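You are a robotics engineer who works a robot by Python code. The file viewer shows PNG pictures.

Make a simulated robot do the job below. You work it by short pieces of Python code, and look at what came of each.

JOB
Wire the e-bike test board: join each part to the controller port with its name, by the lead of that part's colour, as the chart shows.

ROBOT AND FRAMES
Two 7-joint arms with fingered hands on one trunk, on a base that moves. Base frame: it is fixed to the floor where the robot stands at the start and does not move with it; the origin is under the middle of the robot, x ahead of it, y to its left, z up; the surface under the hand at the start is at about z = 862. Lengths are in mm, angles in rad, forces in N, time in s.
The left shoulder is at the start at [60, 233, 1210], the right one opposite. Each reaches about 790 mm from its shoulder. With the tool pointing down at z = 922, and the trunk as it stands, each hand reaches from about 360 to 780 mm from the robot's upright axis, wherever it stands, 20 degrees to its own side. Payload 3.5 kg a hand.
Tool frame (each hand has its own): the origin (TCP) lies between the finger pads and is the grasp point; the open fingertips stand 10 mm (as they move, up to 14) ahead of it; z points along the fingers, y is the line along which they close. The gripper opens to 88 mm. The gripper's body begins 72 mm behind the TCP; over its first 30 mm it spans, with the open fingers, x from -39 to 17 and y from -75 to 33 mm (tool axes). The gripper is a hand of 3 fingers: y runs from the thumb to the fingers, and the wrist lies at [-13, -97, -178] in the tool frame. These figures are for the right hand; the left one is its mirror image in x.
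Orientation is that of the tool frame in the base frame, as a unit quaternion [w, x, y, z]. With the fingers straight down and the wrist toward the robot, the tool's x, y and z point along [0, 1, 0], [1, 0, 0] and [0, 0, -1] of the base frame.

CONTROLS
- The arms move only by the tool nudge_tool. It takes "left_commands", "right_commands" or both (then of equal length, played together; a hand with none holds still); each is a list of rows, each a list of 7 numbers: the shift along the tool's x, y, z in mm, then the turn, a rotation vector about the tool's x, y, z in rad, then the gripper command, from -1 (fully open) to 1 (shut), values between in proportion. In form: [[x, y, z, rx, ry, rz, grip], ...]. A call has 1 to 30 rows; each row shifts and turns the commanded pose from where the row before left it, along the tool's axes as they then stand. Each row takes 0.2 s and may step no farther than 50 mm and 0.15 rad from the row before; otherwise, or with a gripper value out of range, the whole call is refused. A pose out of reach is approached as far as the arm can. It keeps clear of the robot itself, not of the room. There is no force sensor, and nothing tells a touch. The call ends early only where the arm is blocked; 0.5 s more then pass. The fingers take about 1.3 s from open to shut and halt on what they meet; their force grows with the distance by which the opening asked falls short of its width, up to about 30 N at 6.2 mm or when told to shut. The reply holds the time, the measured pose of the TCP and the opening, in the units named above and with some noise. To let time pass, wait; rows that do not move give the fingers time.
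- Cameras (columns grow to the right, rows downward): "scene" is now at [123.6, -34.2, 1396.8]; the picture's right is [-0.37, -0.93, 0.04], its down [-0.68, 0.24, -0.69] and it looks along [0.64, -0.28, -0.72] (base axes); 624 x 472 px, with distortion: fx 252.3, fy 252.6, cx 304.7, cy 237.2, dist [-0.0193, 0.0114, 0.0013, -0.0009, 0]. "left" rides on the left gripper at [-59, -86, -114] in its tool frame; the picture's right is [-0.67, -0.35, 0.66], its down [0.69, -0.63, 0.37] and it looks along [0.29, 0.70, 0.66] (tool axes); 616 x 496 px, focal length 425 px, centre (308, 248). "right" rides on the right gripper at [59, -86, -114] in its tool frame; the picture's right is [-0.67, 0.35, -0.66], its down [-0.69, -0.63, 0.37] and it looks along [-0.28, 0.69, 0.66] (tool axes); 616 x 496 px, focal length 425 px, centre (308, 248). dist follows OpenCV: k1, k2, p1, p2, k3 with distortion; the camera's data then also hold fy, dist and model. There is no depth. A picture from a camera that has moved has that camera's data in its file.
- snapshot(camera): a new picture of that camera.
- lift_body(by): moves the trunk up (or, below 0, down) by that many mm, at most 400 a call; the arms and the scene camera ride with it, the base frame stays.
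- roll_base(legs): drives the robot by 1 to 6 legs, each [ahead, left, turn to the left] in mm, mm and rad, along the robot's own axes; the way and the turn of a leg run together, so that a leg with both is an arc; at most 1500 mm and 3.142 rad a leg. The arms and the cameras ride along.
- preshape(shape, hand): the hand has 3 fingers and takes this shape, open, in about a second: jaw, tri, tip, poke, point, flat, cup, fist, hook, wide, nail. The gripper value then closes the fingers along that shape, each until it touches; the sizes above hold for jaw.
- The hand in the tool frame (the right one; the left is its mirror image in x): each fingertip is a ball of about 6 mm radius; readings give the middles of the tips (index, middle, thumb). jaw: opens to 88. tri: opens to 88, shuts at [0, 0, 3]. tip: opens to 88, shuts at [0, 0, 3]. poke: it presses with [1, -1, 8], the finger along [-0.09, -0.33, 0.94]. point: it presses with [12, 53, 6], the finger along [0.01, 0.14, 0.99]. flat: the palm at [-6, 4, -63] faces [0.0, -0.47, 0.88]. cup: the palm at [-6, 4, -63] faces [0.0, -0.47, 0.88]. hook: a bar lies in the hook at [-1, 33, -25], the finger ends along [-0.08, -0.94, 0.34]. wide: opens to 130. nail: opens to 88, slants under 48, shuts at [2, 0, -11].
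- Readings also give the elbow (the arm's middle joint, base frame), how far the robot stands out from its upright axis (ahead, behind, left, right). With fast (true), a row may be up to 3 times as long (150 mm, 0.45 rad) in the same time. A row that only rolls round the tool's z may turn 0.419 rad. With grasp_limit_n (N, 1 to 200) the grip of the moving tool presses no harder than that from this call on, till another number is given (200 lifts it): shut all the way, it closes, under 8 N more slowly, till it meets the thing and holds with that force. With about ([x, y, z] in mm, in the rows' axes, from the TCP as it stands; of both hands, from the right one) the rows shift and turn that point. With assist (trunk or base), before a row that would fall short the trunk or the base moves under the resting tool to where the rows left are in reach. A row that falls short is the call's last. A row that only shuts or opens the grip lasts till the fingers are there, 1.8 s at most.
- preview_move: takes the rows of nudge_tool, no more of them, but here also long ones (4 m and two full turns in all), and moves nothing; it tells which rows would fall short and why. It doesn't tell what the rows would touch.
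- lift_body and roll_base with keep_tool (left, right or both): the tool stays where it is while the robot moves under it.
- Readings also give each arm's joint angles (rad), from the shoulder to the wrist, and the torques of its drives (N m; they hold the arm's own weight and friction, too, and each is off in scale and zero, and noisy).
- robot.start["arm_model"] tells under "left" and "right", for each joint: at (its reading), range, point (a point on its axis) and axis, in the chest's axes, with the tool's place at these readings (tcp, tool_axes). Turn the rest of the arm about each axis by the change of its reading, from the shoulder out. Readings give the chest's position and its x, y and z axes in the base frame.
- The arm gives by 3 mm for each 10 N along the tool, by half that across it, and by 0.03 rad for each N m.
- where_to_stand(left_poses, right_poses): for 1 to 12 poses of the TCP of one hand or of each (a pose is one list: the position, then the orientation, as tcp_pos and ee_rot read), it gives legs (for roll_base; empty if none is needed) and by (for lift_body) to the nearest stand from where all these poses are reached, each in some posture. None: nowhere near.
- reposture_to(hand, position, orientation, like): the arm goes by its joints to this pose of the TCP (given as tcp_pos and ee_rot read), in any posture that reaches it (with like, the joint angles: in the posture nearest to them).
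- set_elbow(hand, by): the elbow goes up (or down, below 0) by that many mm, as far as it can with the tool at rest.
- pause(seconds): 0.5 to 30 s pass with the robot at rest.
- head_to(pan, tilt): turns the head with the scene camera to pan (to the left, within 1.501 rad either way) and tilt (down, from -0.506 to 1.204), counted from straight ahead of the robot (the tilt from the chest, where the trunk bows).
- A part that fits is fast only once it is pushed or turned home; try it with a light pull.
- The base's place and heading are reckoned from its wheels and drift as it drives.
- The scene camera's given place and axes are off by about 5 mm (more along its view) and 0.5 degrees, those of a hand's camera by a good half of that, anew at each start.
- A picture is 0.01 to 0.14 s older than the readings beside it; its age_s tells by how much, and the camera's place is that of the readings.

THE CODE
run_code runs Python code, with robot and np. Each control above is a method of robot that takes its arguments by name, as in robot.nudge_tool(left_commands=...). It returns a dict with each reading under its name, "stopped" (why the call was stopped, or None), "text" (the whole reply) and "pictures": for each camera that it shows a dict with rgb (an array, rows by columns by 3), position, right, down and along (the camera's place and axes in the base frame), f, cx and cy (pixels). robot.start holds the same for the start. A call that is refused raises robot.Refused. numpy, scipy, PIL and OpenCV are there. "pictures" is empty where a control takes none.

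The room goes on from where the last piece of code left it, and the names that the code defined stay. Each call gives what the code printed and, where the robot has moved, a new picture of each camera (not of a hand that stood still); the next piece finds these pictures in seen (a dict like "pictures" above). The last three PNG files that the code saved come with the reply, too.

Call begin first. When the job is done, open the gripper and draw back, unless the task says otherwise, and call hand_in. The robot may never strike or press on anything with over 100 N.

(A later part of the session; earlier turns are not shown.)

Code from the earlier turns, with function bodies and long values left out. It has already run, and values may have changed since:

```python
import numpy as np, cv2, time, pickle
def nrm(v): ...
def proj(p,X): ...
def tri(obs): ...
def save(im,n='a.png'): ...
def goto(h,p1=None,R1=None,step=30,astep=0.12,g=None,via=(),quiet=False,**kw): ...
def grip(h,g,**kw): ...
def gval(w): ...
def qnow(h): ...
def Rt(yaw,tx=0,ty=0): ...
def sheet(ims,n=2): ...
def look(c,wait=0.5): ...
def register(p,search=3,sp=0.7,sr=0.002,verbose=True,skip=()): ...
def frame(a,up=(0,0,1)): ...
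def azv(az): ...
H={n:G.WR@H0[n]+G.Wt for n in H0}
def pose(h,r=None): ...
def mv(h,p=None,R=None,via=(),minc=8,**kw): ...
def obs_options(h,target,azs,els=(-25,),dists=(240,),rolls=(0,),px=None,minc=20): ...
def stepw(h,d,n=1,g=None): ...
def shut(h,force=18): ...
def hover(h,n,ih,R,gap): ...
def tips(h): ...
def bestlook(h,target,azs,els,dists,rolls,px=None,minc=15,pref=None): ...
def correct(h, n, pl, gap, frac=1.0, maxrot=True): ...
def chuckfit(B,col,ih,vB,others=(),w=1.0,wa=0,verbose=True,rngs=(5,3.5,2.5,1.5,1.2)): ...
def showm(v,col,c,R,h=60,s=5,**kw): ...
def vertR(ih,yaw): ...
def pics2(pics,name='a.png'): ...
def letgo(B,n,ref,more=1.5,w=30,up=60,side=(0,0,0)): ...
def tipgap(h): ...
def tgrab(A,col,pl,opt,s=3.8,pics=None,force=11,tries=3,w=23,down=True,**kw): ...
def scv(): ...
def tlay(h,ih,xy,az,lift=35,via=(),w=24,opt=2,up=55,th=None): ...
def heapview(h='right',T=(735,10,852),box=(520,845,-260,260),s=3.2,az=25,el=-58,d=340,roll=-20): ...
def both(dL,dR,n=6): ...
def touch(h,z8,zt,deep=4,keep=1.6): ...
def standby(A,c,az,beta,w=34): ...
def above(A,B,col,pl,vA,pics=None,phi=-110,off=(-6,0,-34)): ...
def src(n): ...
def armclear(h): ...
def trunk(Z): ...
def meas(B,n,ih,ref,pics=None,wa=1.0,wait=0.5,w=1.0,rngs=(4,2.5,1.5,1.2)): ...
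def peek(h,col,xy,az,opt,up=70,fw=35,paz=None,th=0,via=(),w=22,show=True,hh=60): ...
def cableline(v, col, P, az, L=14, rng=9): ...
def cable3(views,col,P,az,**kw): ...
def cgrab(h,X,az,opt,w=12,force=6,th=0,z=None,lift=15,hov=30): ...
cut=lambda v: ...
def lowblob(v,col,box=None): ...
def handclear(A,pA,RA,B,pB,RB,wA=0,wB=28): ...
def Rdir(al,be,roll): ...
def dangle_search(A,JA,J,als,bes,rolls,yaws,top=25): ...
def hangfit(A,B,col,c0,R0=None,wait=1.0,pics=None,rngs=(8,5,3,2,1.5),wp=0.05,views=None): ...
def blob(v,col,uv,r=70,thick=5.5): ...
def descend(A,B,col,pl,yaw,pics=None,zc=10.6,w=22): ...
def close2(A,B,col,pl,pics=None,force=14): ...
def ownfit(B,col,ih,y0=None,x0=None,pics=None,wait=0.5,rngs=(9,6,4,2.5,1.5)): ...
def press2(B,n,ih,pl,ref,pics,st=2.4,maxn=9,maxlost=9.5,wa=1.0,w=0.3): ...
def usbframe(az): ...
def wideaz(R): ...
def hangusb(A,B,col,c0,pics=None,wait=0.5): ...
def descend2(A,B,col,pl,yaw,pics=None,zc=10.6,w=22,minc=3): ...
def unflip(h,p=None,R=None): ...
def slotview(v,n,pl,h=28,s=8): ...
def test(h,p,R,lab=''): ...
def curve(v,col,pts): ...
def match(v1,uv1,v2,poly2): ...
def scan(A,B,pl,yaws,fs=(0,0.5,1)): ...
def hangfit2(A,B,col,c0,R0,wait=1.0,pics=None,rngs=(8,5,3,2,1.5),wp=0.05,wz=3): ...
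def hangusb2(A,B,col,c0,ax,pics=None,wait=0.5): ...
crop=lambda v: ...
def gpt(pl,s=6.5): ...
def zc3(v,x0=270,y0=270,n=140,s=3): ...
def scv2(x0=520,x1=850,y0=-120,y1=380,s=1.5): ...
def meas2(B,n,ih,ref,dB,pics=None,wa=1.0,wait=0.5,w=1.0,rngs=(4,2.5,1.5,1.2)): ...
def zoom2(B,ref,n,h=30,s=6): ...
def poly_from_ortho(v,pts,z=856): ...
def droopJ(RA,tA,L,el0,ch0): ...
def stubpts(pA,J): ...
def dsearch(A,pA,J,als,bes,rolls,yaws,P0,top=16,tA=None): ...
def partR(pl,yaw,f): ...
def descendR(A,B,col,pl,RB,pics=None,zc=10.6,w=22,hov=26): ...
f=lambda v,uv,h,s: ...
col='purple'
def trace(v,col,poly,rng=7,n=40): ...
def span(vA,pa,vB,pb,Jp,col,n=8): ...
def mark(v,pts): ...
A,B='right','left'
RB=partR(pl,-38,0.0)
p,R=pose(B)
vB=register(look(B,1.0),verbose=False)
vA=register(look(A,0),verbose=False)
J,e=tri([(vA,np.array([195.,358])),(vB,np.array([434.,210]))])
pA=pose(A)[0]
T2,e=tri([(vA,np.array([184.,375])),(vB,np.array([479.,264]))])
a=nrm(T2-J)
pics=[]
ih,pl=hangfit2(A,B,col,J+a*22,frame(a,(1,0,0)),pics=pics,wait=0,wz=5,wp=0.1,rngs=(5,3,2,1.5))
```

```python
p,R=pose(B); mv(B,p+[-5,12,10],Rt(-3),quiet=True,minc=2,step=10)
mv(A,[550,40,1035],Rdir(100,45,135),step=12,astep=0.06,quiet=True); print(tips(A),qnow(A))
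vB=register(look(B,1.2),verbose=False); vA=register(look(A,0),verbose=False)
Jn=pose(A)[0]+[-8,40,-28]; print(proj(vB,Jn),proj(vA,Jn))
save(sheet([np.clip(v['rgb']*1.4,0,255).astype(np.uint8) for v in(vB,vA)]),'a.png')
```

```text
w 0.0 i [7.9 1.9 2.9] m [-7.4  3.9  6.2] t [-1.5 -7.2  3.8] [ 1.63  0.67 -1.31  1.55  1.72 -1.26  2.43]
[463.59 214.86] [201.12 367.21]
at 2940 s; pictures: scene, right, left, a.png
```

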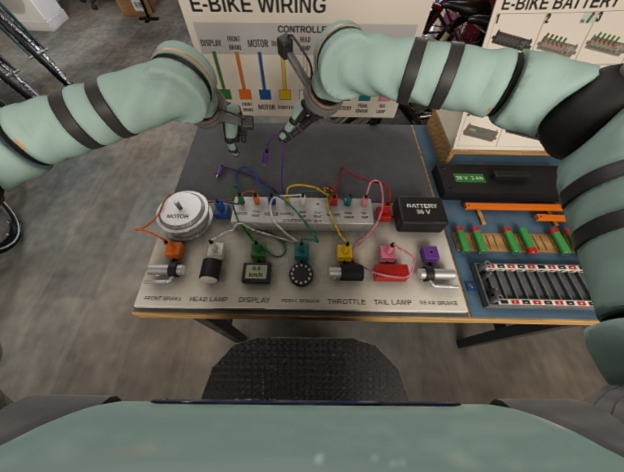

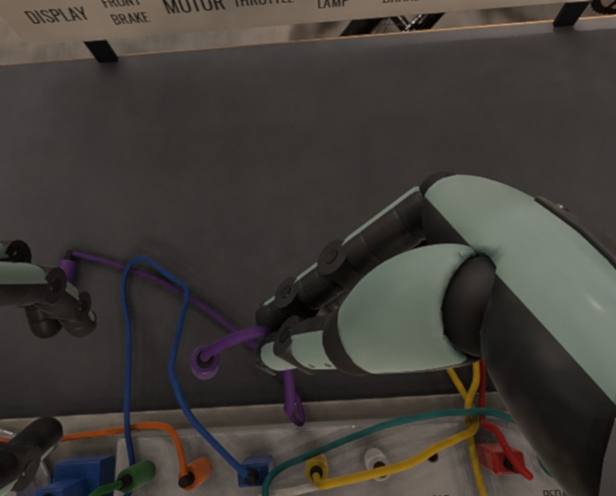

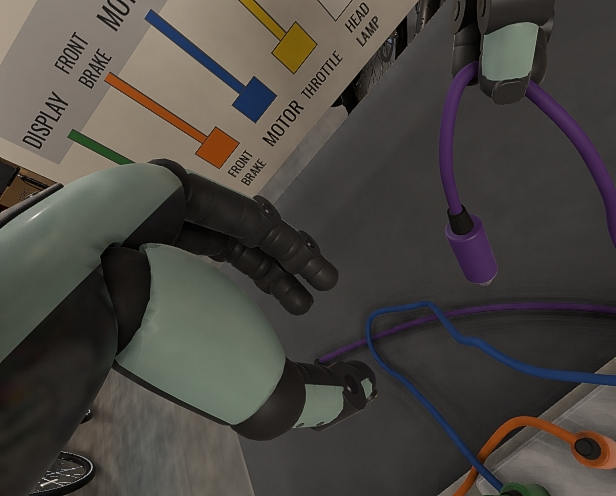

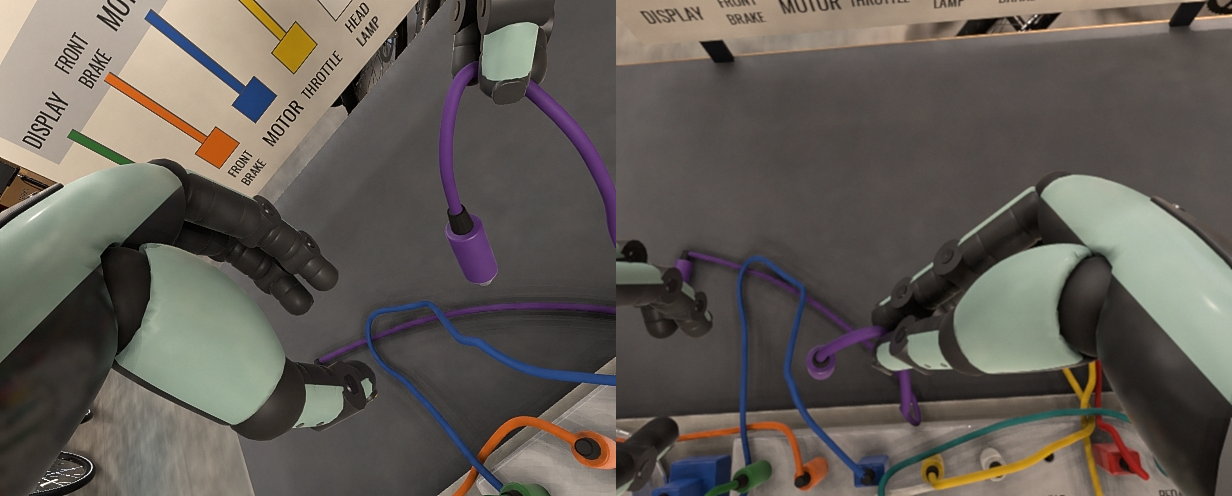

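```python
J,e=tri([(vA,np.array([206.,355])),(vB,np.array([456.,211]))]); pA=pose(A)[0]; print(J,e,J-pA)
T2,e=tri([(vA,np.array([205.,369])),(vB,np.array([481.,271]))]); a=nrm(T2-J); print(T2,a)
pics=[]; ih,pl=hangfit2(A,B,col,J+a*22,frame(a,(1,0,0)),pics=pics,wait=0,wz=10,wp=0.2,rngs=(4,3,2,1.5)); scan(A,B,pl,[-25,-15,-3,8],fs=(0,0.4,0.7)); save(sheet(pics),'a.png')
```

```text
[ 544.36   77.98 1003.29] [array([-1.7, -0.7]), array([ 2.4, -0.7])] [ -2.61  39.78 -31.61]
[539.46  87.53 970.64] [-0.14  0.28 -0.95]
   at [542.4  84.4 982.7] [-0.05, 0.25, -0.97] wide 90 in B [-53.5   6.4  35.1] [0.25, -0.07, 0.96] gpt [-55.2   6.8  28.8] sc [89, 12]
-25 [(11, 'itip', 'ipip'), (6, 'itip', 'ipip'), (3, 'itip', 'ipip')]
-15 [(16, 'itip', 'ipip'), (11, 'itip', 'ipip'), (8, 'itip', 'ipip')]
-3 [(22, 'itip', 'ipip'), (14, 'flange', 'cam'), (7, 'cam', 'wrist')]
8 [(4, 'flange', 'cam'), (-5, 'flange', 'cam'), (-9, 'flange', 'cam')]
at 2940 s; pictures: a.png
```

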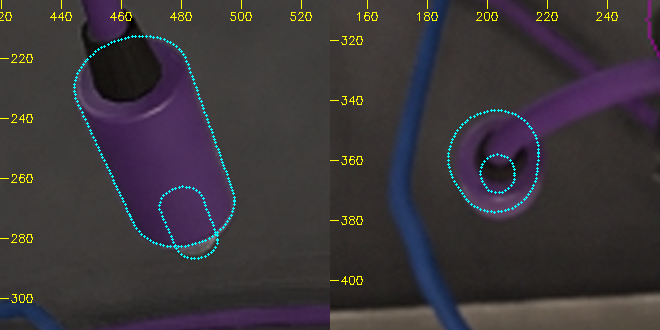

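```python
RB=partR(pl,-7,0.6); mv(B,pl[0]+RB@np.array([28,0,-32.]),RB,quiet=True,minc=4,step=10)
pics=[]; ih,pl=hangfit2(A,B,col,*pl,pics=pics,wait=0.5,wz=10,wp=0.3,rngs=(4,3,2,1.5))
ih,pl=descendR(A,B,col,pl,RB,pics,w=24,hov=16); pics2(pics); a=ih[1][:,2]; print(ih[0]-a*7.6-[0,0.8,3])
```

```text
at [541.7  83.8 982.6] [-0.06, 0.26, -0.96] wide 90 in B [-29.5  -1.8  31.8] [0.11, -0.04, 0.99] gpt [-30.2  -1.6  25.4] sc [72, 17]
hand clearance (np.float64(9.28289650401468), 'itip', 'ipip')
   at [543.  84. 980.] [-0.06, 0.27, -0.96] wide 90 in B [ 1.7  1.7 28.7] [0.12, -0.04, 0.99] gpt [ 1.   2.  22.3] sc [69, 0]
   at [543.9  83.8 979.6] [-0.07, 0.26, -0.96] wide 90 in B [ 1.1  0.8 11.8] [0.11, -0.05, 0.99] gpt [0.4 1.1 5.3] sc [72, 0]
   at [542.4  84.7 979.9] [-0.07, 0.26, -0.96] wide 90 in B [-0.   1.6 10.7] [0.11, -0.05, 0.99] gpt [-0.7  2.   4.3] sc [82, 0]
   at [543.8  84.9 979.3] [-0.07, 0.26, -0.96] wide 89 in B [ 0.6 -0.  11.1] [0.11, -0.05, 0.99] gpt [-0.2  0.3  4.6] sc [74, 0]
[-0.27 -0.42  0.55]
at 2948 s; pictures: scene, left, a.png
```

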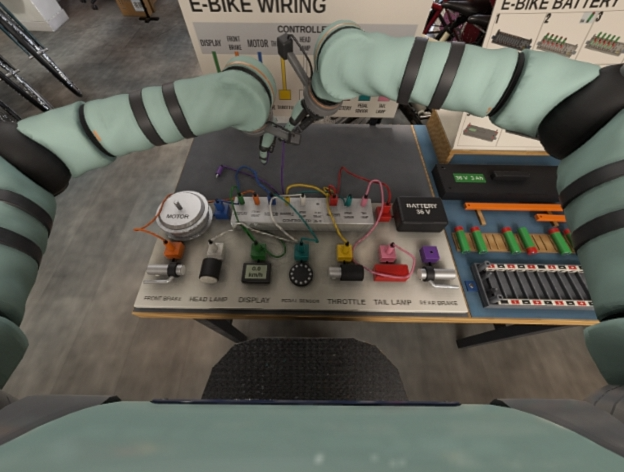

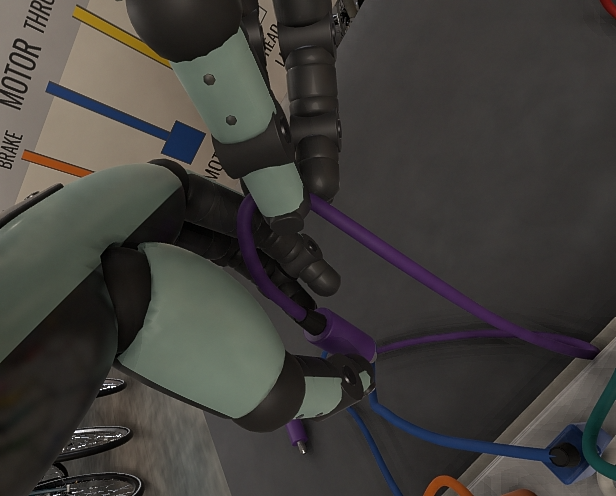

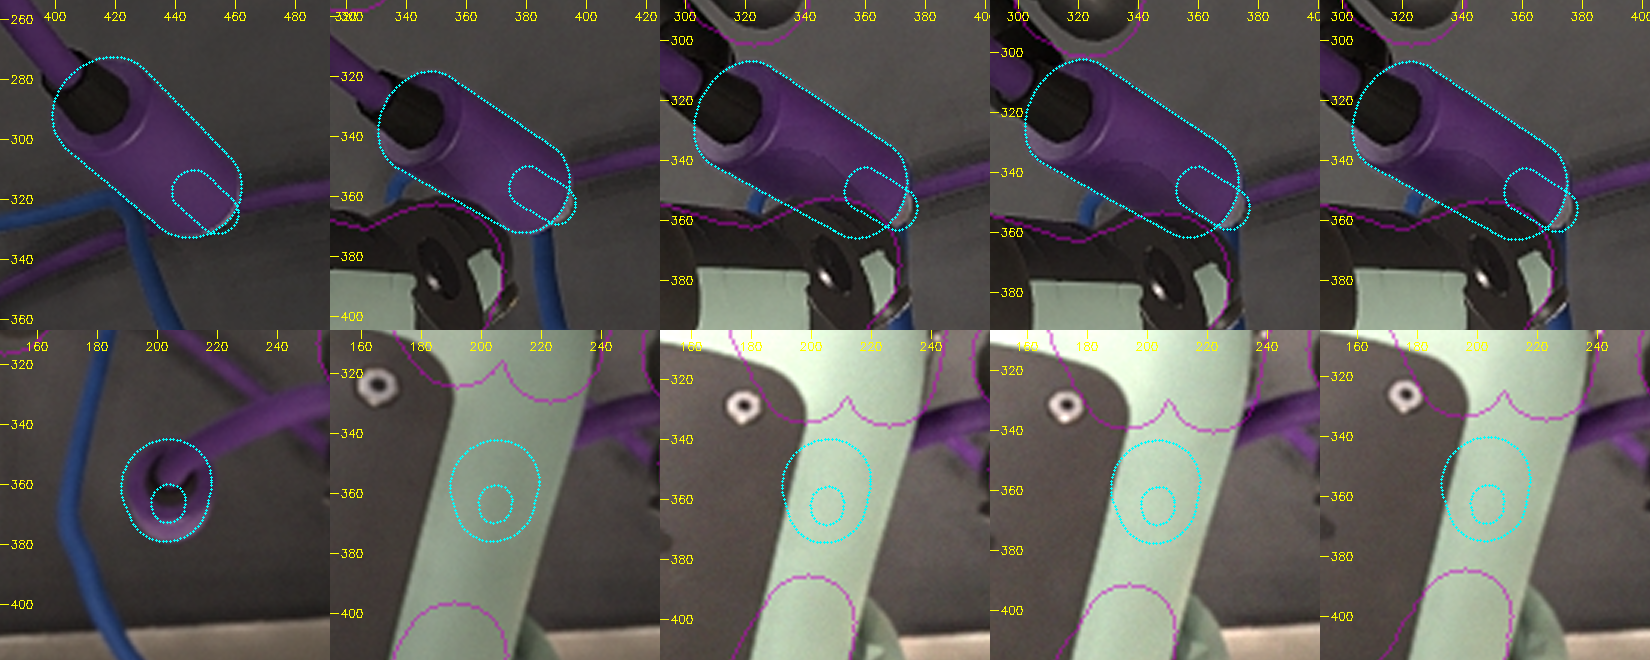

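```python
stepw(B,pose(B)[1]@np.array([-0.6,-1.0,-0.7]),1); shut(B,13); print(tipgap(B))
vB=look(B,0.5); ihB,plB,V=chuckfit(B,col,(np.array([0.5,0,10.5]),ih[1]),vB,[],w=1,wa=0.3)
save(showm(V[0],col,*plB,h=55,s=5),'a.png')
```

```text
width 3.7 [[-7.0, 7.0, 3.7], [8.0, 7.0, 4.0], [-2.1, -10.2, 3.2]]
(np.float64(17.2), np.float64(-1.5999999999999996))
purple c [544.83  83.41 978.75] axis [-0.056, 0.235, -0.97] az 103.5 n [(43, 131)] mad 0.08 
   in B [ 0.29  1.38 12.94] [0.079, -0.034, 0.996] w 3.7
at 2951 s; pictures: scene, left, a.png
```

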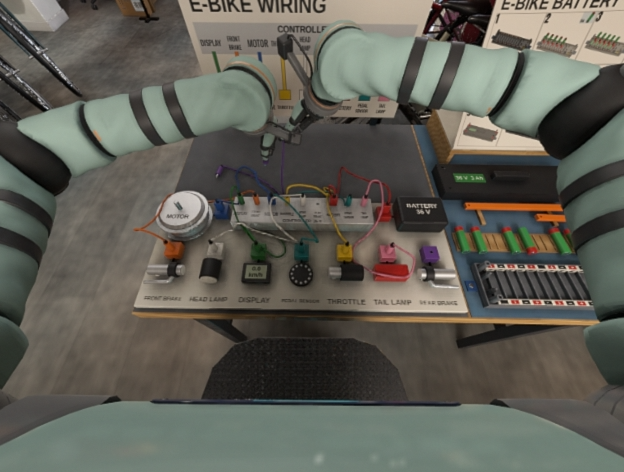

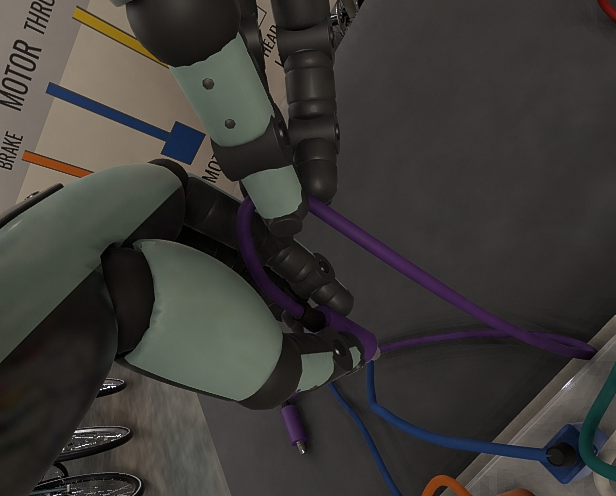

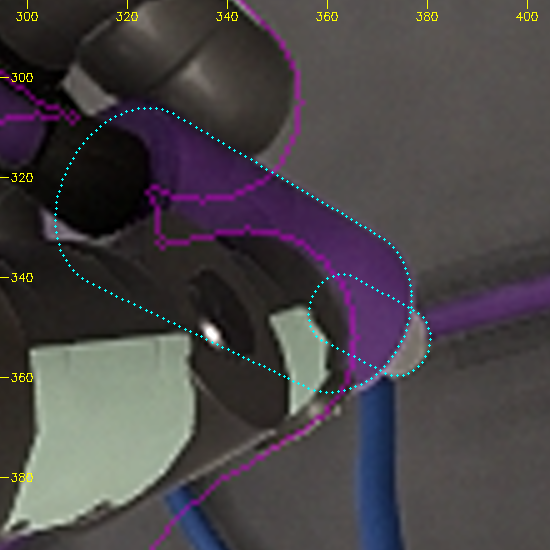

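```python
grip(A,gval(20)); p,R=pose(A); goto(A,p-R[:,2]*45,R,step=10,quiet=True); print(tipgap(B))
n='c_purple'
mv(A,[530,-130,1060],Rt(30),quiet=True,minc=8)
o=obs_options(A,H[n]+[0,0,8],[20,35,50,65,80],[-30,-38],[240],[-60],(146,200),15)
for c in sorted(o,key=lambda c:c[0]): print(round(c[0],2),c[1:5],c[7])
vA=register(look(A),verbose=False); vB=register(look(B,0),verbose=False)
for yaw in(-15,-30,-50,-68,-85):
    R=vertR(ihB,yaw); test(B,hover(B,n,(np.array([0,0,11.]),ihB[1]),R,-8),R,str(yaw))
```

```text
(np.float64(15.2), np.float64(-2.0999999999999996))
0.0 (80, -30, 240, -60) (46.8, 'itip', 'rel_c_teal')
0.0 (80, -38, 240, -60) (54.1, 'itip', 'rel_c_teal')
0.21 (65, -38, 240, -60) (41.1, 'ttip', 'rel_c_pink')
0.68 (50, -38, 240, -60) (33.8, 'ttip', 'rel_c_pink')
0.78 (65, -30, 240, -60) (29.0, 'ttip', 'rel_c_pink')
1.0 (50, -30, 240, -60) (22.4, 'ttip', 'rel_c_pink')
1.15 (35, -38, 240, -60) (38.5, 'itip', 'rel_c_teal')
1.32 (35, -30, 240, -60) (33.7, 'itip', 'rel_c_teal')
1.48 (20, -38, 240, -60) (46.1, 'itip', 'rel_c_teal')
1.67 (20, -30, 240, -60) (45.2, 'mtip', 'rel_c_teal')
-15 left [480. -35. 922.] (0.0, array([ 1.24,  0.55, -1.2 ,  1.85,  1.09, -1.59,  1.78]), [(12.1, 'itip', 'plug_c_red')])
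-30 left [480. -35. 922.] (0.0, array([ 1.18,  0.59, -1.12,  1.83,  1.12, -1.39,  1.37]), [(9.6, 'itip', 'plug_c_red')])
-50 left [480. -35. 922.] (0.0, array([ 1.14,  0.6 , -1.03,  1.74,  1.32, -1.22,  0.79]), [(6.8, 'idip', 'plug_c_red')])
-68 left [481. -35. 922.] (0.0, array([ 1.14,  0.58, -0.98,  1.62,  1.61, -1.2 ,  0.28]), [(4.1, 'tdip', 'rel_c_white')])
-85 left [481. -36. 922.] (0.0, array([ 1.16,  0.51, -0.93,  1.46,  1.89, -1.33, -0.12]), [(2.9, 'tdip', 'rel_c_white')])
at 2958 s; pictures: scene, right
```

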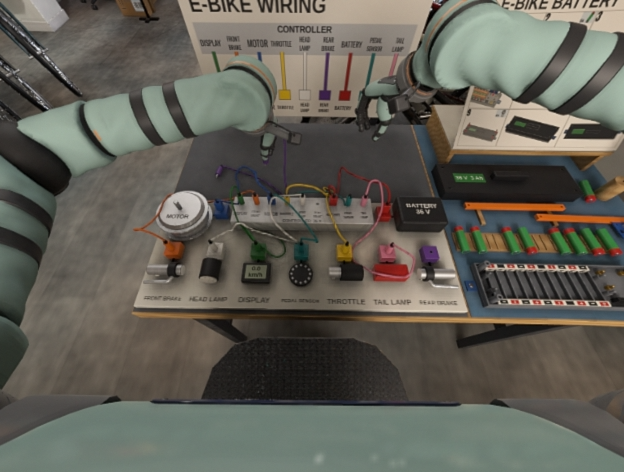

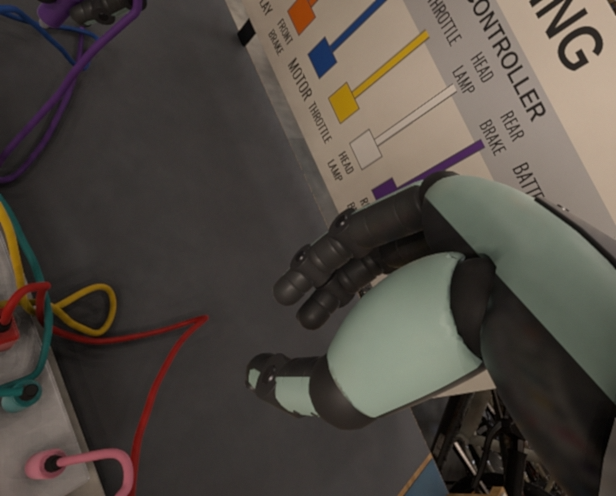

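```python
ihB=(np.array([0.8,0.3,11.3]),ihB[1]); R=vertR(ihB,-48)
mv(B,[505,20,1005],vertR(ihB,-30),step=12,astep=0.07,quiet=True,minc=5)
mv(B,hover(B,n,ihB,R,48)+[-10,0,0],R,step=10,astep=0.07,quiet=True,minc=3); print(tipgap(B),qnow(B))
ref=bestlook(A,H[n]+[0,0,8],[60],[-32],[240],[-60])
```

```text
(np.float64(16.6), np.float64(-1.8999999999999995)) [ 1.23  0.65 -0.99  1.87  1.42 -1.36  0.96]
view (60, -32, 240, -60) [ 1.02  1.22 -1.04  2.    1.52 -0.48 -0.2 ]
right reg 1 rms 0.01 d [-0.06  0.31  0.01] [-0.57 -0.11 -0.25]
at 2965 s; pictures: scene, right, left
```

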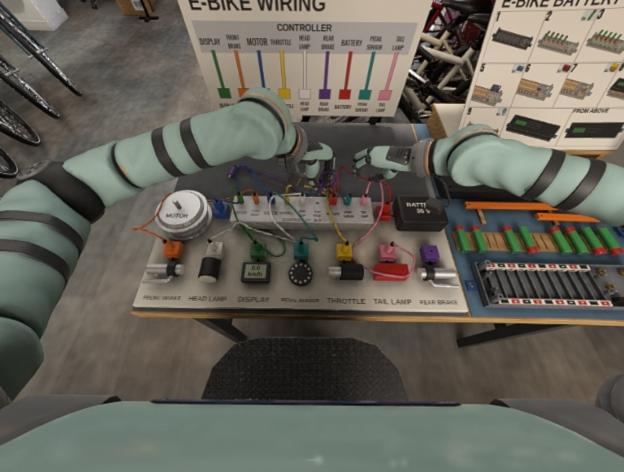

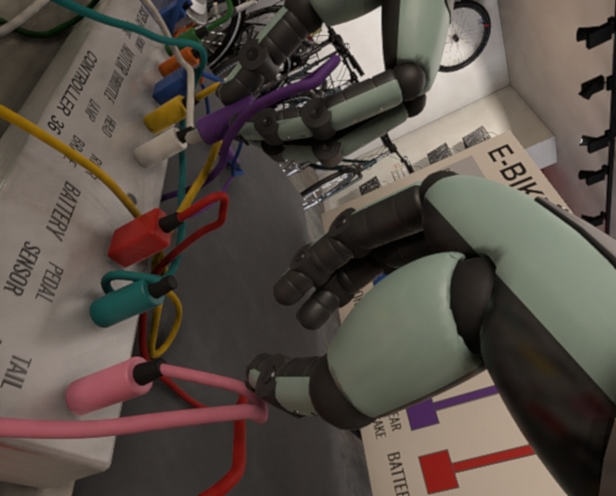

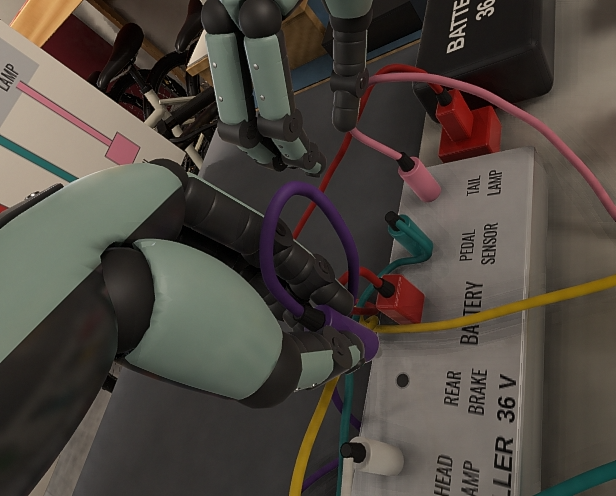

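```python
ref=bestlook(A,H[n]+[0,0,8],[58],[-41],[240],[-60])
mv(B,hover(B,n,ihB,R,22)+[-10,0,0],R,step=8,quiet=True,minc=2)
pics=[]; ihB,pl,e=meas(B,n,ihB,ref,pics,wa=0.3,w=0.3,rngs=(6,4,2.5,1.5,1.2)); z=zoom2(B,ref,n,h=40,s=4); save(sheet(pics+z,2),'a.png'); print(tipgap(B))
```

```text
view (58, -41, 240, -60) [ 1.17  1.17 -1.1   2.    1.49 -0.73  0.08]
right reg 1 rms 0.01 d [0.52 0.21 0.22] [-0.42  1.09 -0.07]
tip-hole [-12.    0.1  25.1] gap 33.5 lean [-3.5  3. ]  ih [-1.3  0.4 10.4] z 953.5 w 2.2
(np.float64(16.6), np.float64(-1.8999999999999995))
at 2968 s; pictures: scene, right, left, a.png
```

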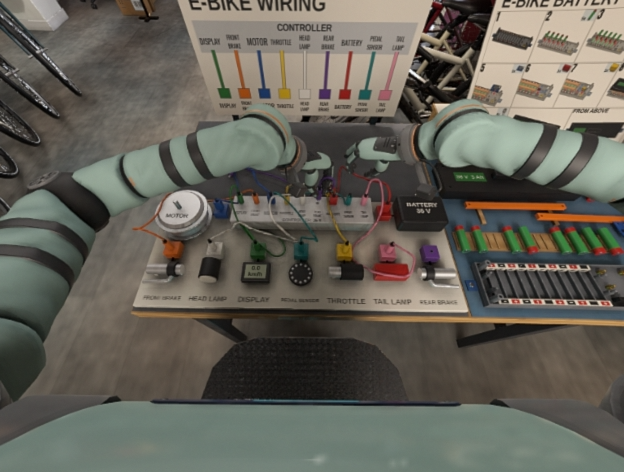

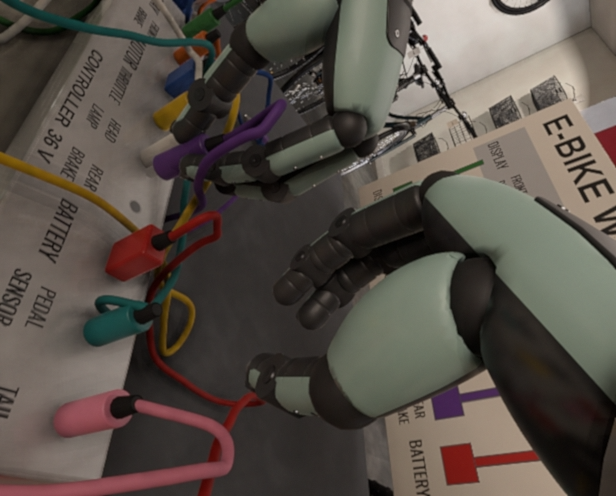

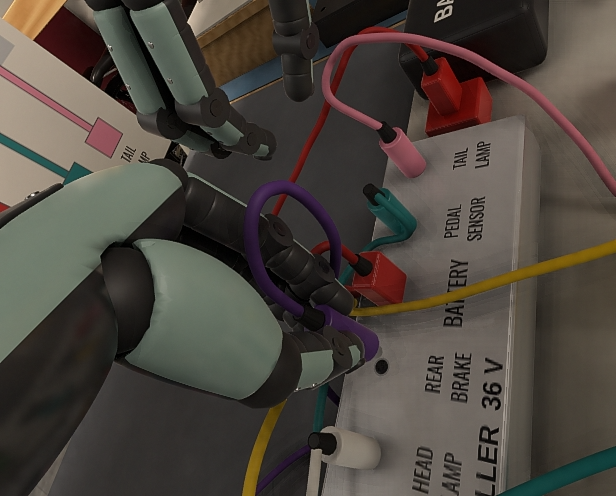

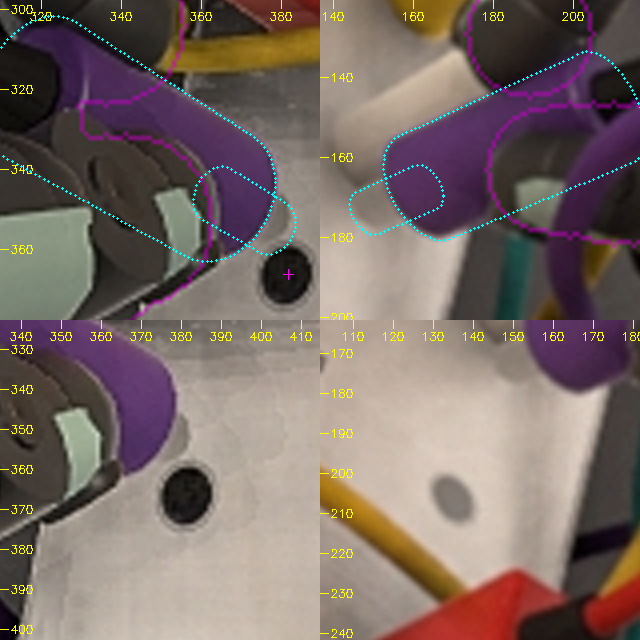

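```python
pics=[]; stepw(B,[0,0,-14],3); ihB,pl,e=meas(B,n,ihB,ref,pics,wa=0.5,w=0.3)
correct(B,n,pl,8,frac=0.8); ihB,pl,e=meas(B,n,ihB,ref,pics,wa=0.8,w=0.3)
correct(B,n,pl,5,frac=0.6); ihB,pl,e=meas(B,n,ihB,ref,pics,wa=1,w=0.3)
stepw(B,[-e[0],-e[1],2-e[2]],2); ihB,pl,e=meas(B,n,ihB,ref,pics,wa=1.5,w=0.3)
z=zoom2(B,ref,n,h=27,s=6); save(sheet(pics[0::2]+[z[0]]+pics[1::2]+[z[1]],5),'a.png'); print(tipgap(B))
```

```text
tip-hole [-13.8  -0.4  10.3] gap 18.5 lean [-7.7  1. ]  ih [-0.9  0.2  9.6] z 938.4 w 2.2
tip-hole [ 1.5 -0.1  8.6] gap 17.1 lean [-0.2  1.8]  ih [-1.3  0.5  9.7] z 936.9 w 2.1
tip-hole [1.6 0.4 4.9] gap 13.4 lean [0.7 0.3]  ih [-1.2  0.7 10.4] z 932.9 w 2.1
tip-hole [-0.8 -1.7  0.8] gap 9.3 lean [0.9 0.1]  ih [-1.   1.1 11. ] z 930.6 w 2.1
(np.float64(16.6), np.float64(-1.8999999999999995))
at 2975 s; pictures: scene, left, a.png
```

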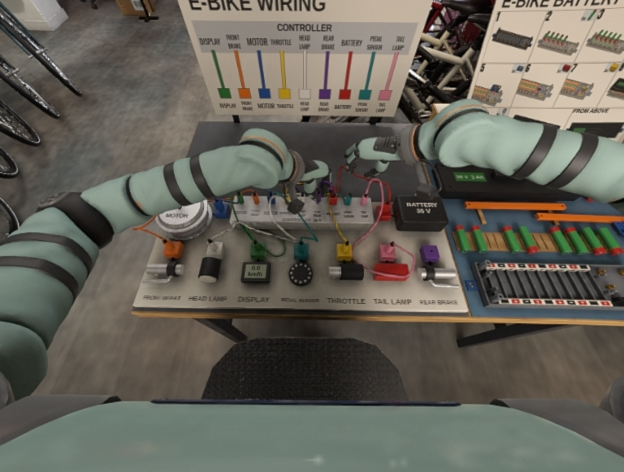

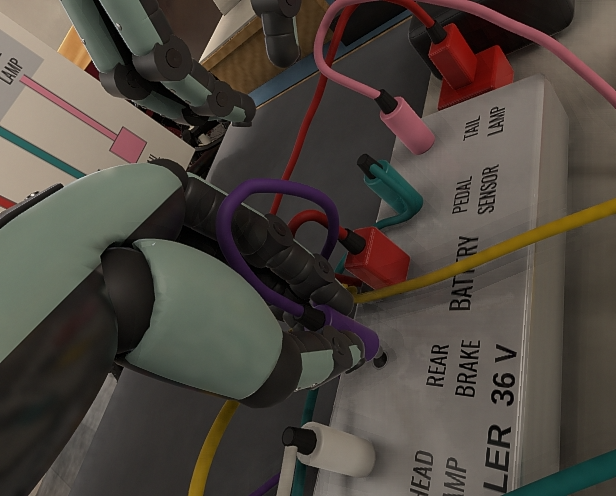

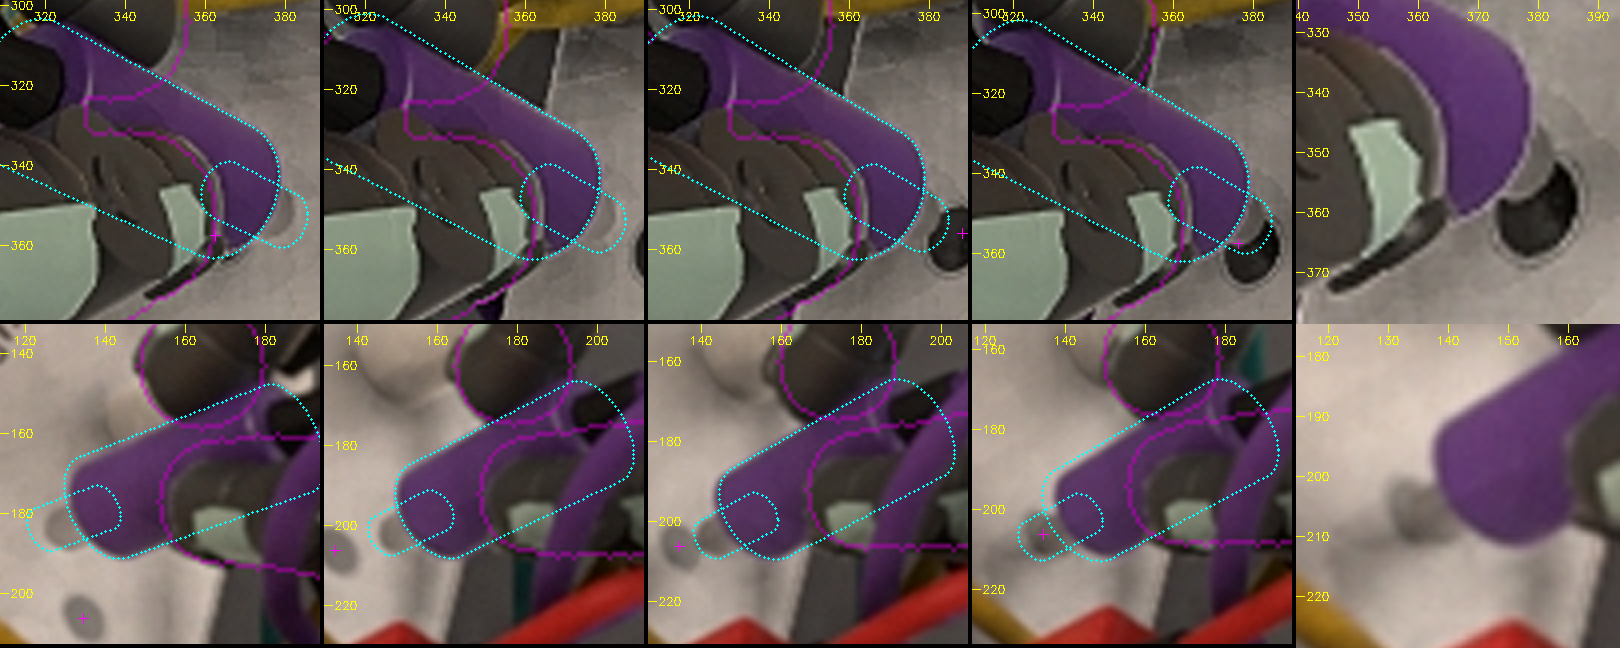

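```python
ihB=(np.array([-1.2,0.5,10.0]),ihB[1]); stepw(B,[0,1.4,0],1); pics=[]; ihB,pl,e=meas(B,n,ihB,ref,pics,wa=2,w=0.3)
z=zoom2(B,ref,n,h=27,s=6); save(sheet(pics+z,2),'a.png'); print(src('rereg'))
```

```text
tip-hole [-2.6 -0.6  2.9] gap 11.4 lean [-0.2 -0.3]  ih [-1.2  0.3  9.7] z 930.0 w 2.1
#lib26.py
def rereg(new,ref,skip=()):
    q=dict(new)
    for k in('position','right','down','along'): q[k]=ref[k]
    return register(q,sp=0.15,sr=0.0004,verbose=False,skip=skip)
at 2976 s; pictures: scene, a.png
```

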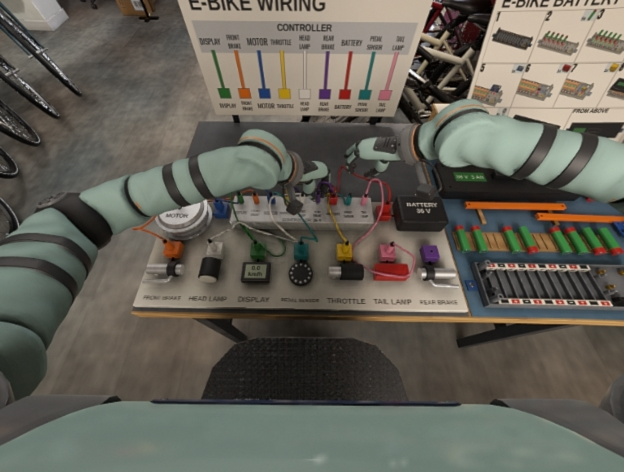

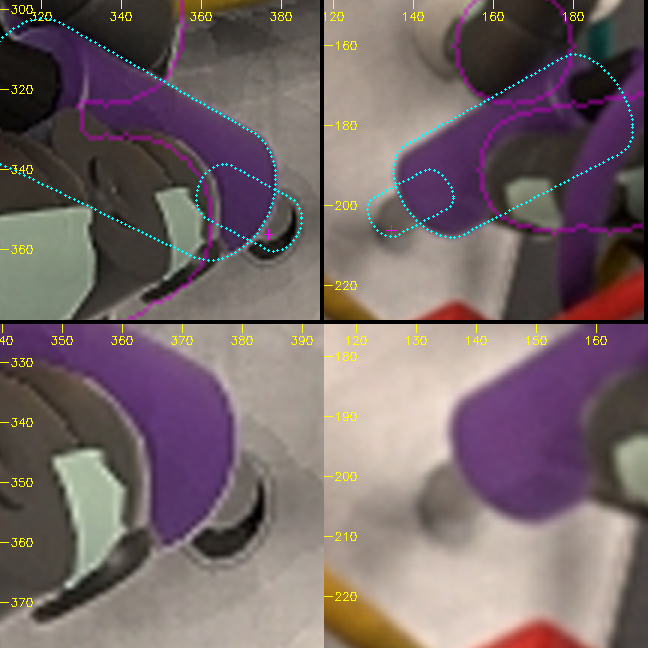

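```python
stepw(B,[1.8,0.5,0],1); pics=[]; ihB,pl,e=meas(B,n,ihB,ref,pics,wa=2,w=0.3); ihB,pl,e=meas(B,n,ihB,ref,None,wa=2,w=0.3)
z=zoom2(B,ref,n,h=27,s=6); save(sheet(pics+z,2),'a.png')
```

```text
tip-hole [0.1 1.9 2.2] gap 10.7 lean [-0.6 -0.6]  ih [-1.   0.6 10.1] z 931.3 w 2.1
tip-hole [0.1 1.8 2.1] gap 10.6 lean [-1.  -0.9]  ih [-0.9  0.7 10.1] z 931.3 w 2.1
at 2978 s; pictures: scene, a.png
```

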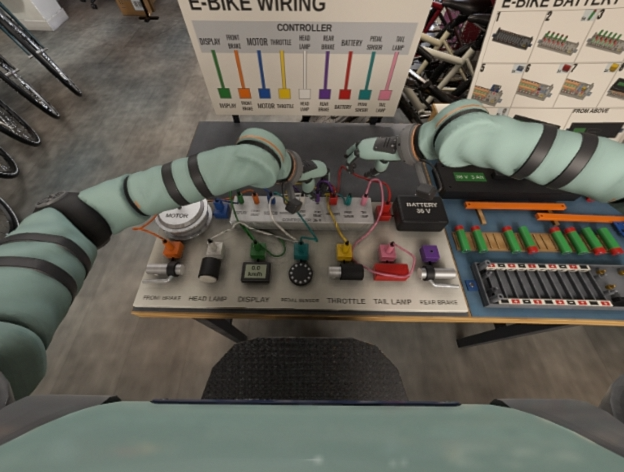

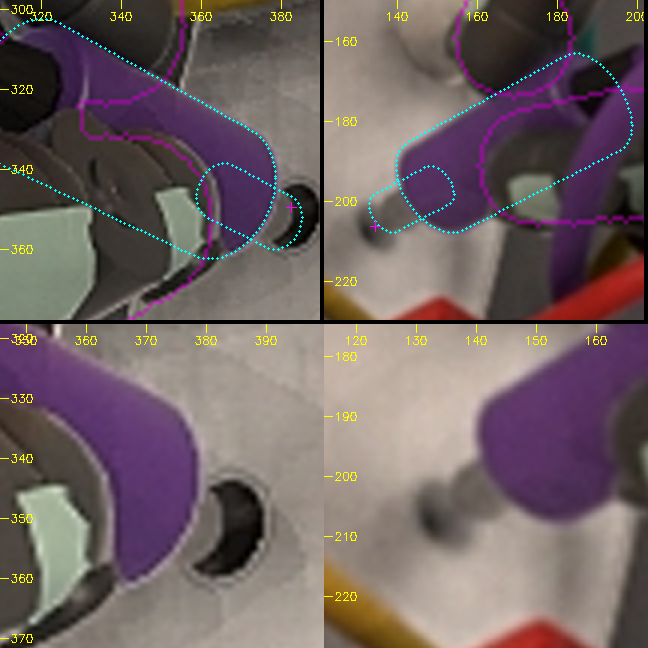

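```python
pics=[]
for k in range(5):
    stepw(B,[-e[0]*0.7,-e[1]*0.7,np.clip(1.0-e[2],-0.8,0.8)],1); ihB,pl,e=meas(B,n,ihB,ref,pics,wa=2,w=0.3)
    if np.linalg.norm(e[:2])<0.8: break
z=zoom2(B,ref,n,h=27,s=6); save(sheet(pics[-2:]+z,2),'a.png')
```

```text
tip-hole [-0.1  0.9  2.4] gap 10.8 lean [-0.7 -1.6]  ih [-0.7  0.7 10.5] z 930.2 w 2.1
tip-hole [ 0.9 -0.3  1.2] gap 9.7 lean [-0.5 -1.9]  ih [-0.8  0.6 10.4] z 929.6 w 2.1
tip-hole [-0.4 -0.4  1.3] gap 9.7 lean [-0.7 -1.9]  ih [-1.1  0.1  9.7] z 929.2 w 2.1
at 2982 s; pictures: scene, a.png
```

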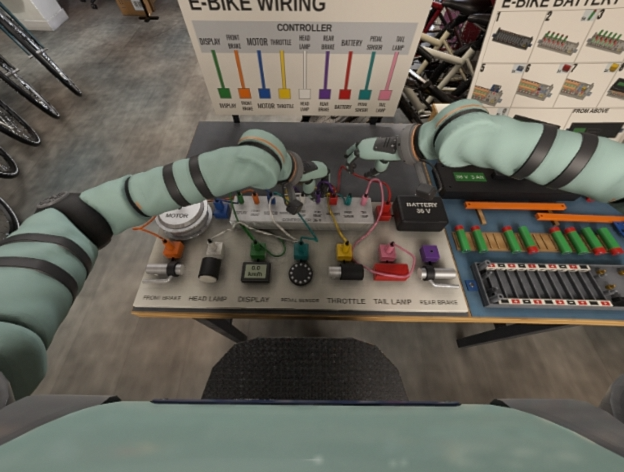

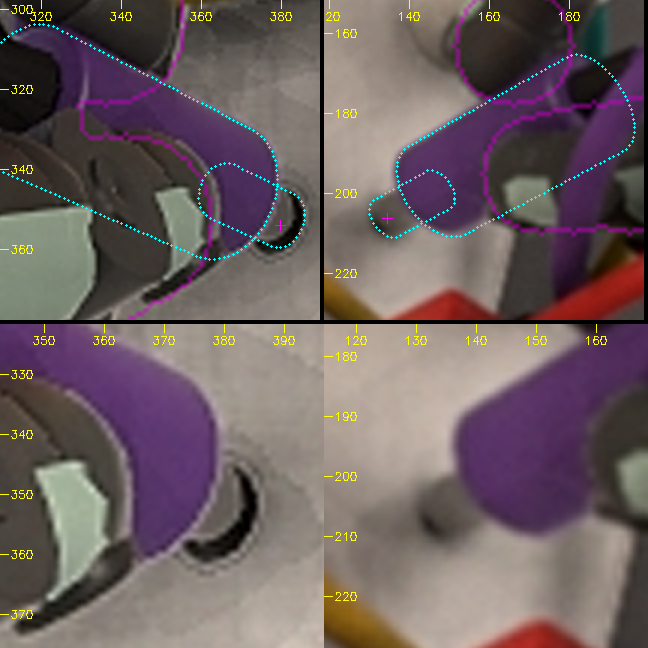

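```python
pics=[]; ihB,pl=press2(B,n,ihB,pl,ref,pics,wa=1.5,w=0.3,maxn=8,maxlost=8.5); pics2(pics)
```

```text
tip-hole [ 0.1 -0.  -1. ] gap 7.5 lean [-0.2 -1.7]  ih [-1.1 -0.2  9. ] z 926.7 w 2.1
      over -0.2 lost 0.1 gap 16.6
tip-hole [ 0.5  0.5 -2.5] gap 6.0 lean [ 0.7 -1.9]  ih [-0.5  1.  10.6] z 926.5 w 2.1
      over 2.0 lost 1.0 gap 16.6
tip-hole [ 0.7  0.6 -1.9] gap 6.6 lean [ 1.1 -1.7]  ih [-1.2 -0.1  8.6] z 924.0 w 2.1
      over 1.9 lost 4.0 gap 16.6
tip-hole [ 0.9  0.7 -4.6] gap 3.8 lean [ 1.1 -2. ]  ih [-1.   0.6  9.4] z 924.2 w 2.1
      over 4.5 lost 3.7 gap 16.6
tip-hole [ 1.2  0.8 -5.9] gap 2.6 lean [ 1.3 -1.1]  ih [-0.5  1.4 10.7] z 922.6 w 2.2
      over 5.3 lost 4.9 gap 16.6
tip-hole [ 0.8 -0.  -9.9] gap -1.5 lean [ 2.3 -1.6]  ih [-0.7  1.2 10.3] z 920.2 w 2.2
      over 5.3 lost 3.2 gap 16.6
at 2989 s; pictures: scene, left, a.png
```

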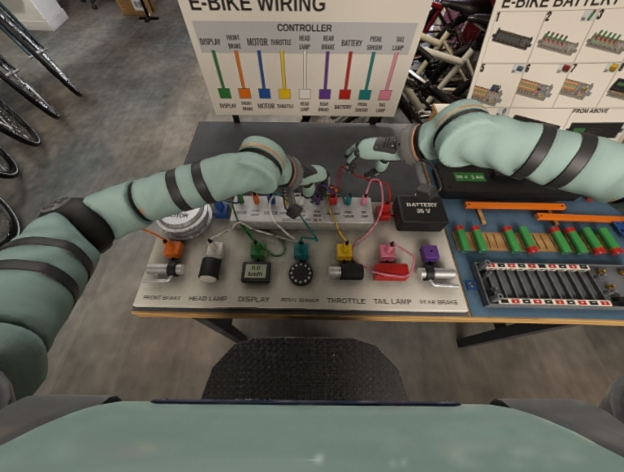

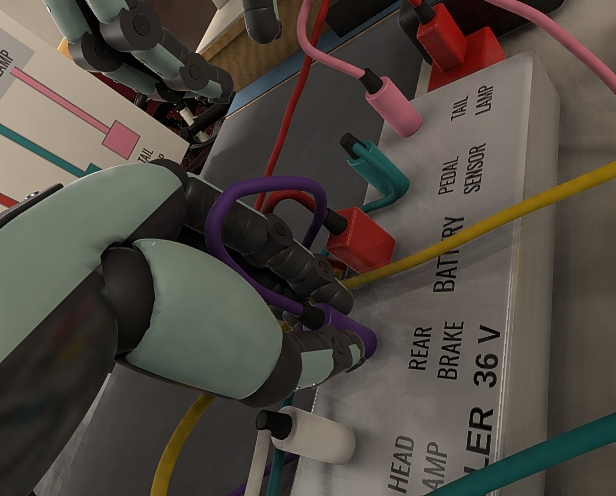

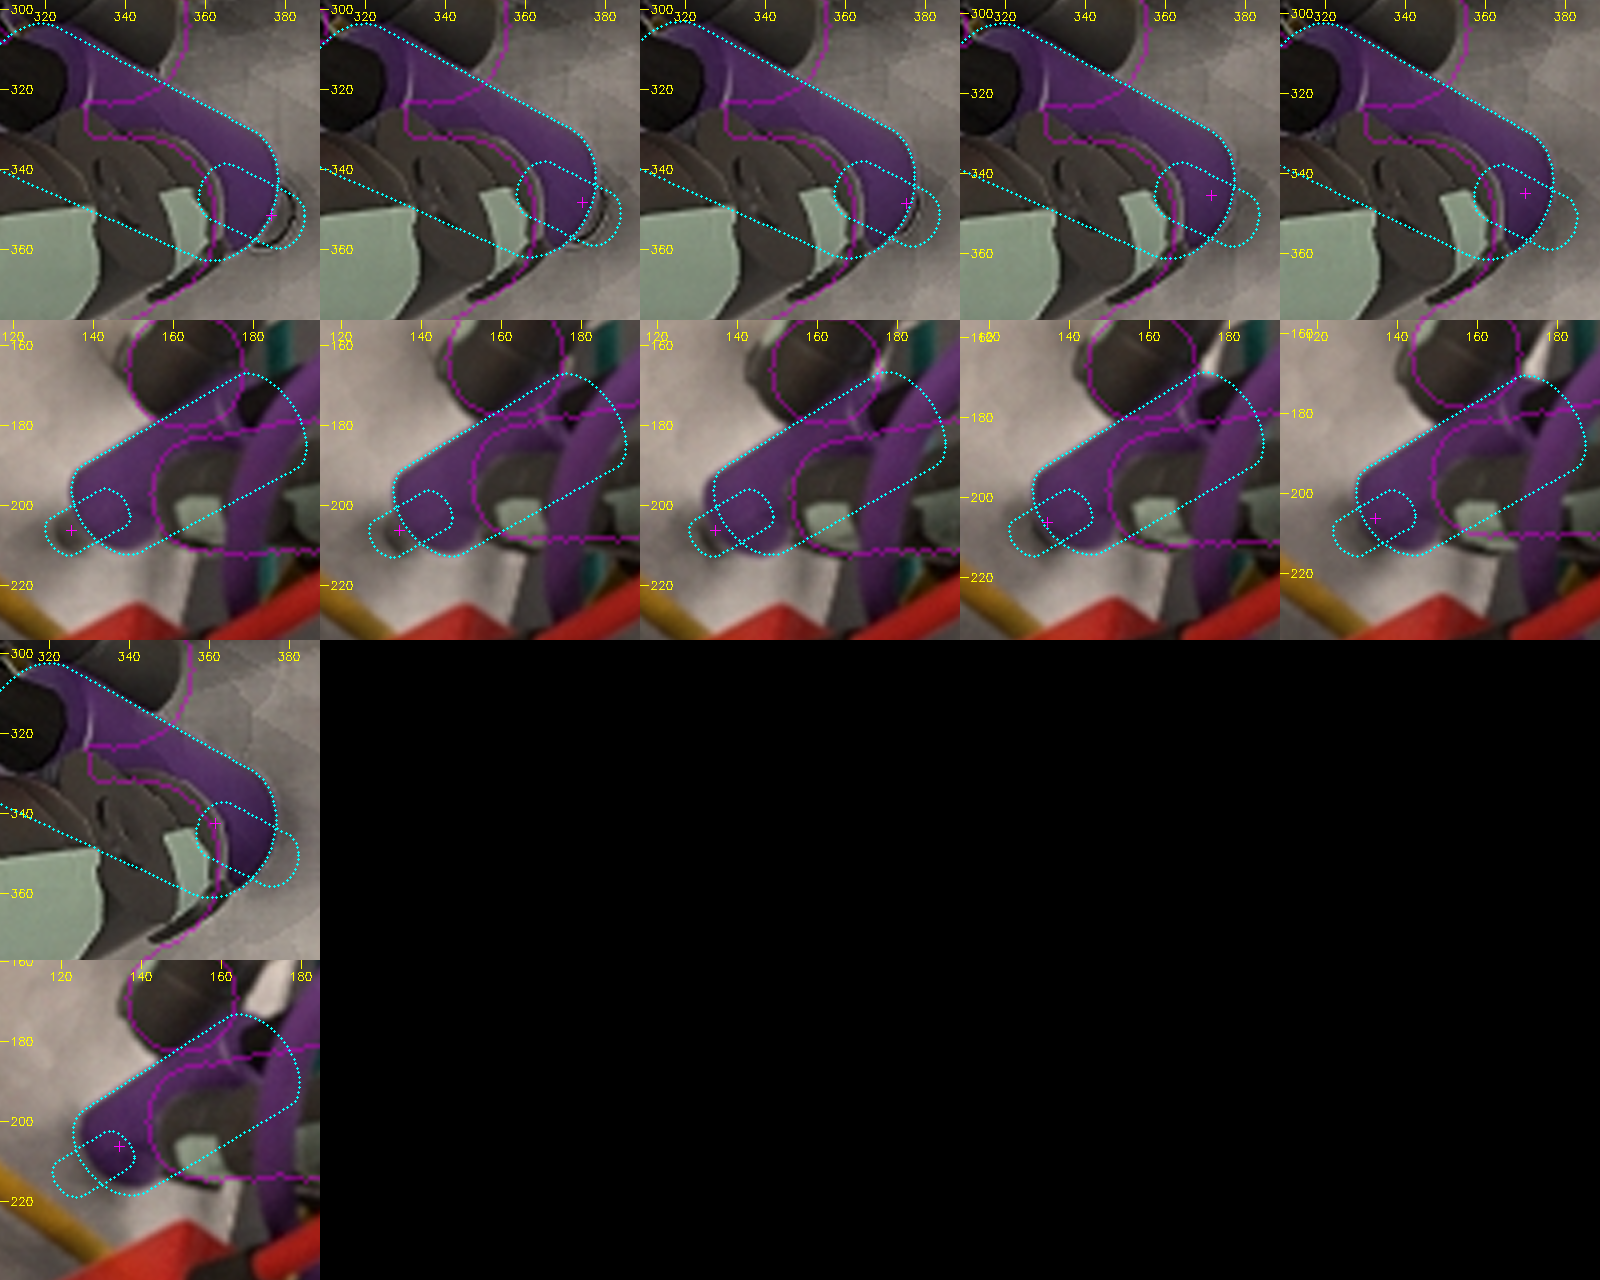

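```python
ims=letgo(B,n,ref,more=1.0,w=20,side=(0,0,0),up=30); save(sheet(list(ims),2),'a.png'); v=look(A,0); save(cv2.resize(np.clip(v['rgb'][40:340,40:400]*1.4,0,255).astype(np.uint8),None,fx=2,fy=2),'b.png')
```

```text
purple c [479.92 -35.94 909.94] axis [0.005, -0.003, -1.0] az -26.7 n [(82, 130), (68, 103)] mad 0.46 
c_purple seat gap -0.33
at 2994 s; pictures: scene, left, a.png, b.png
```

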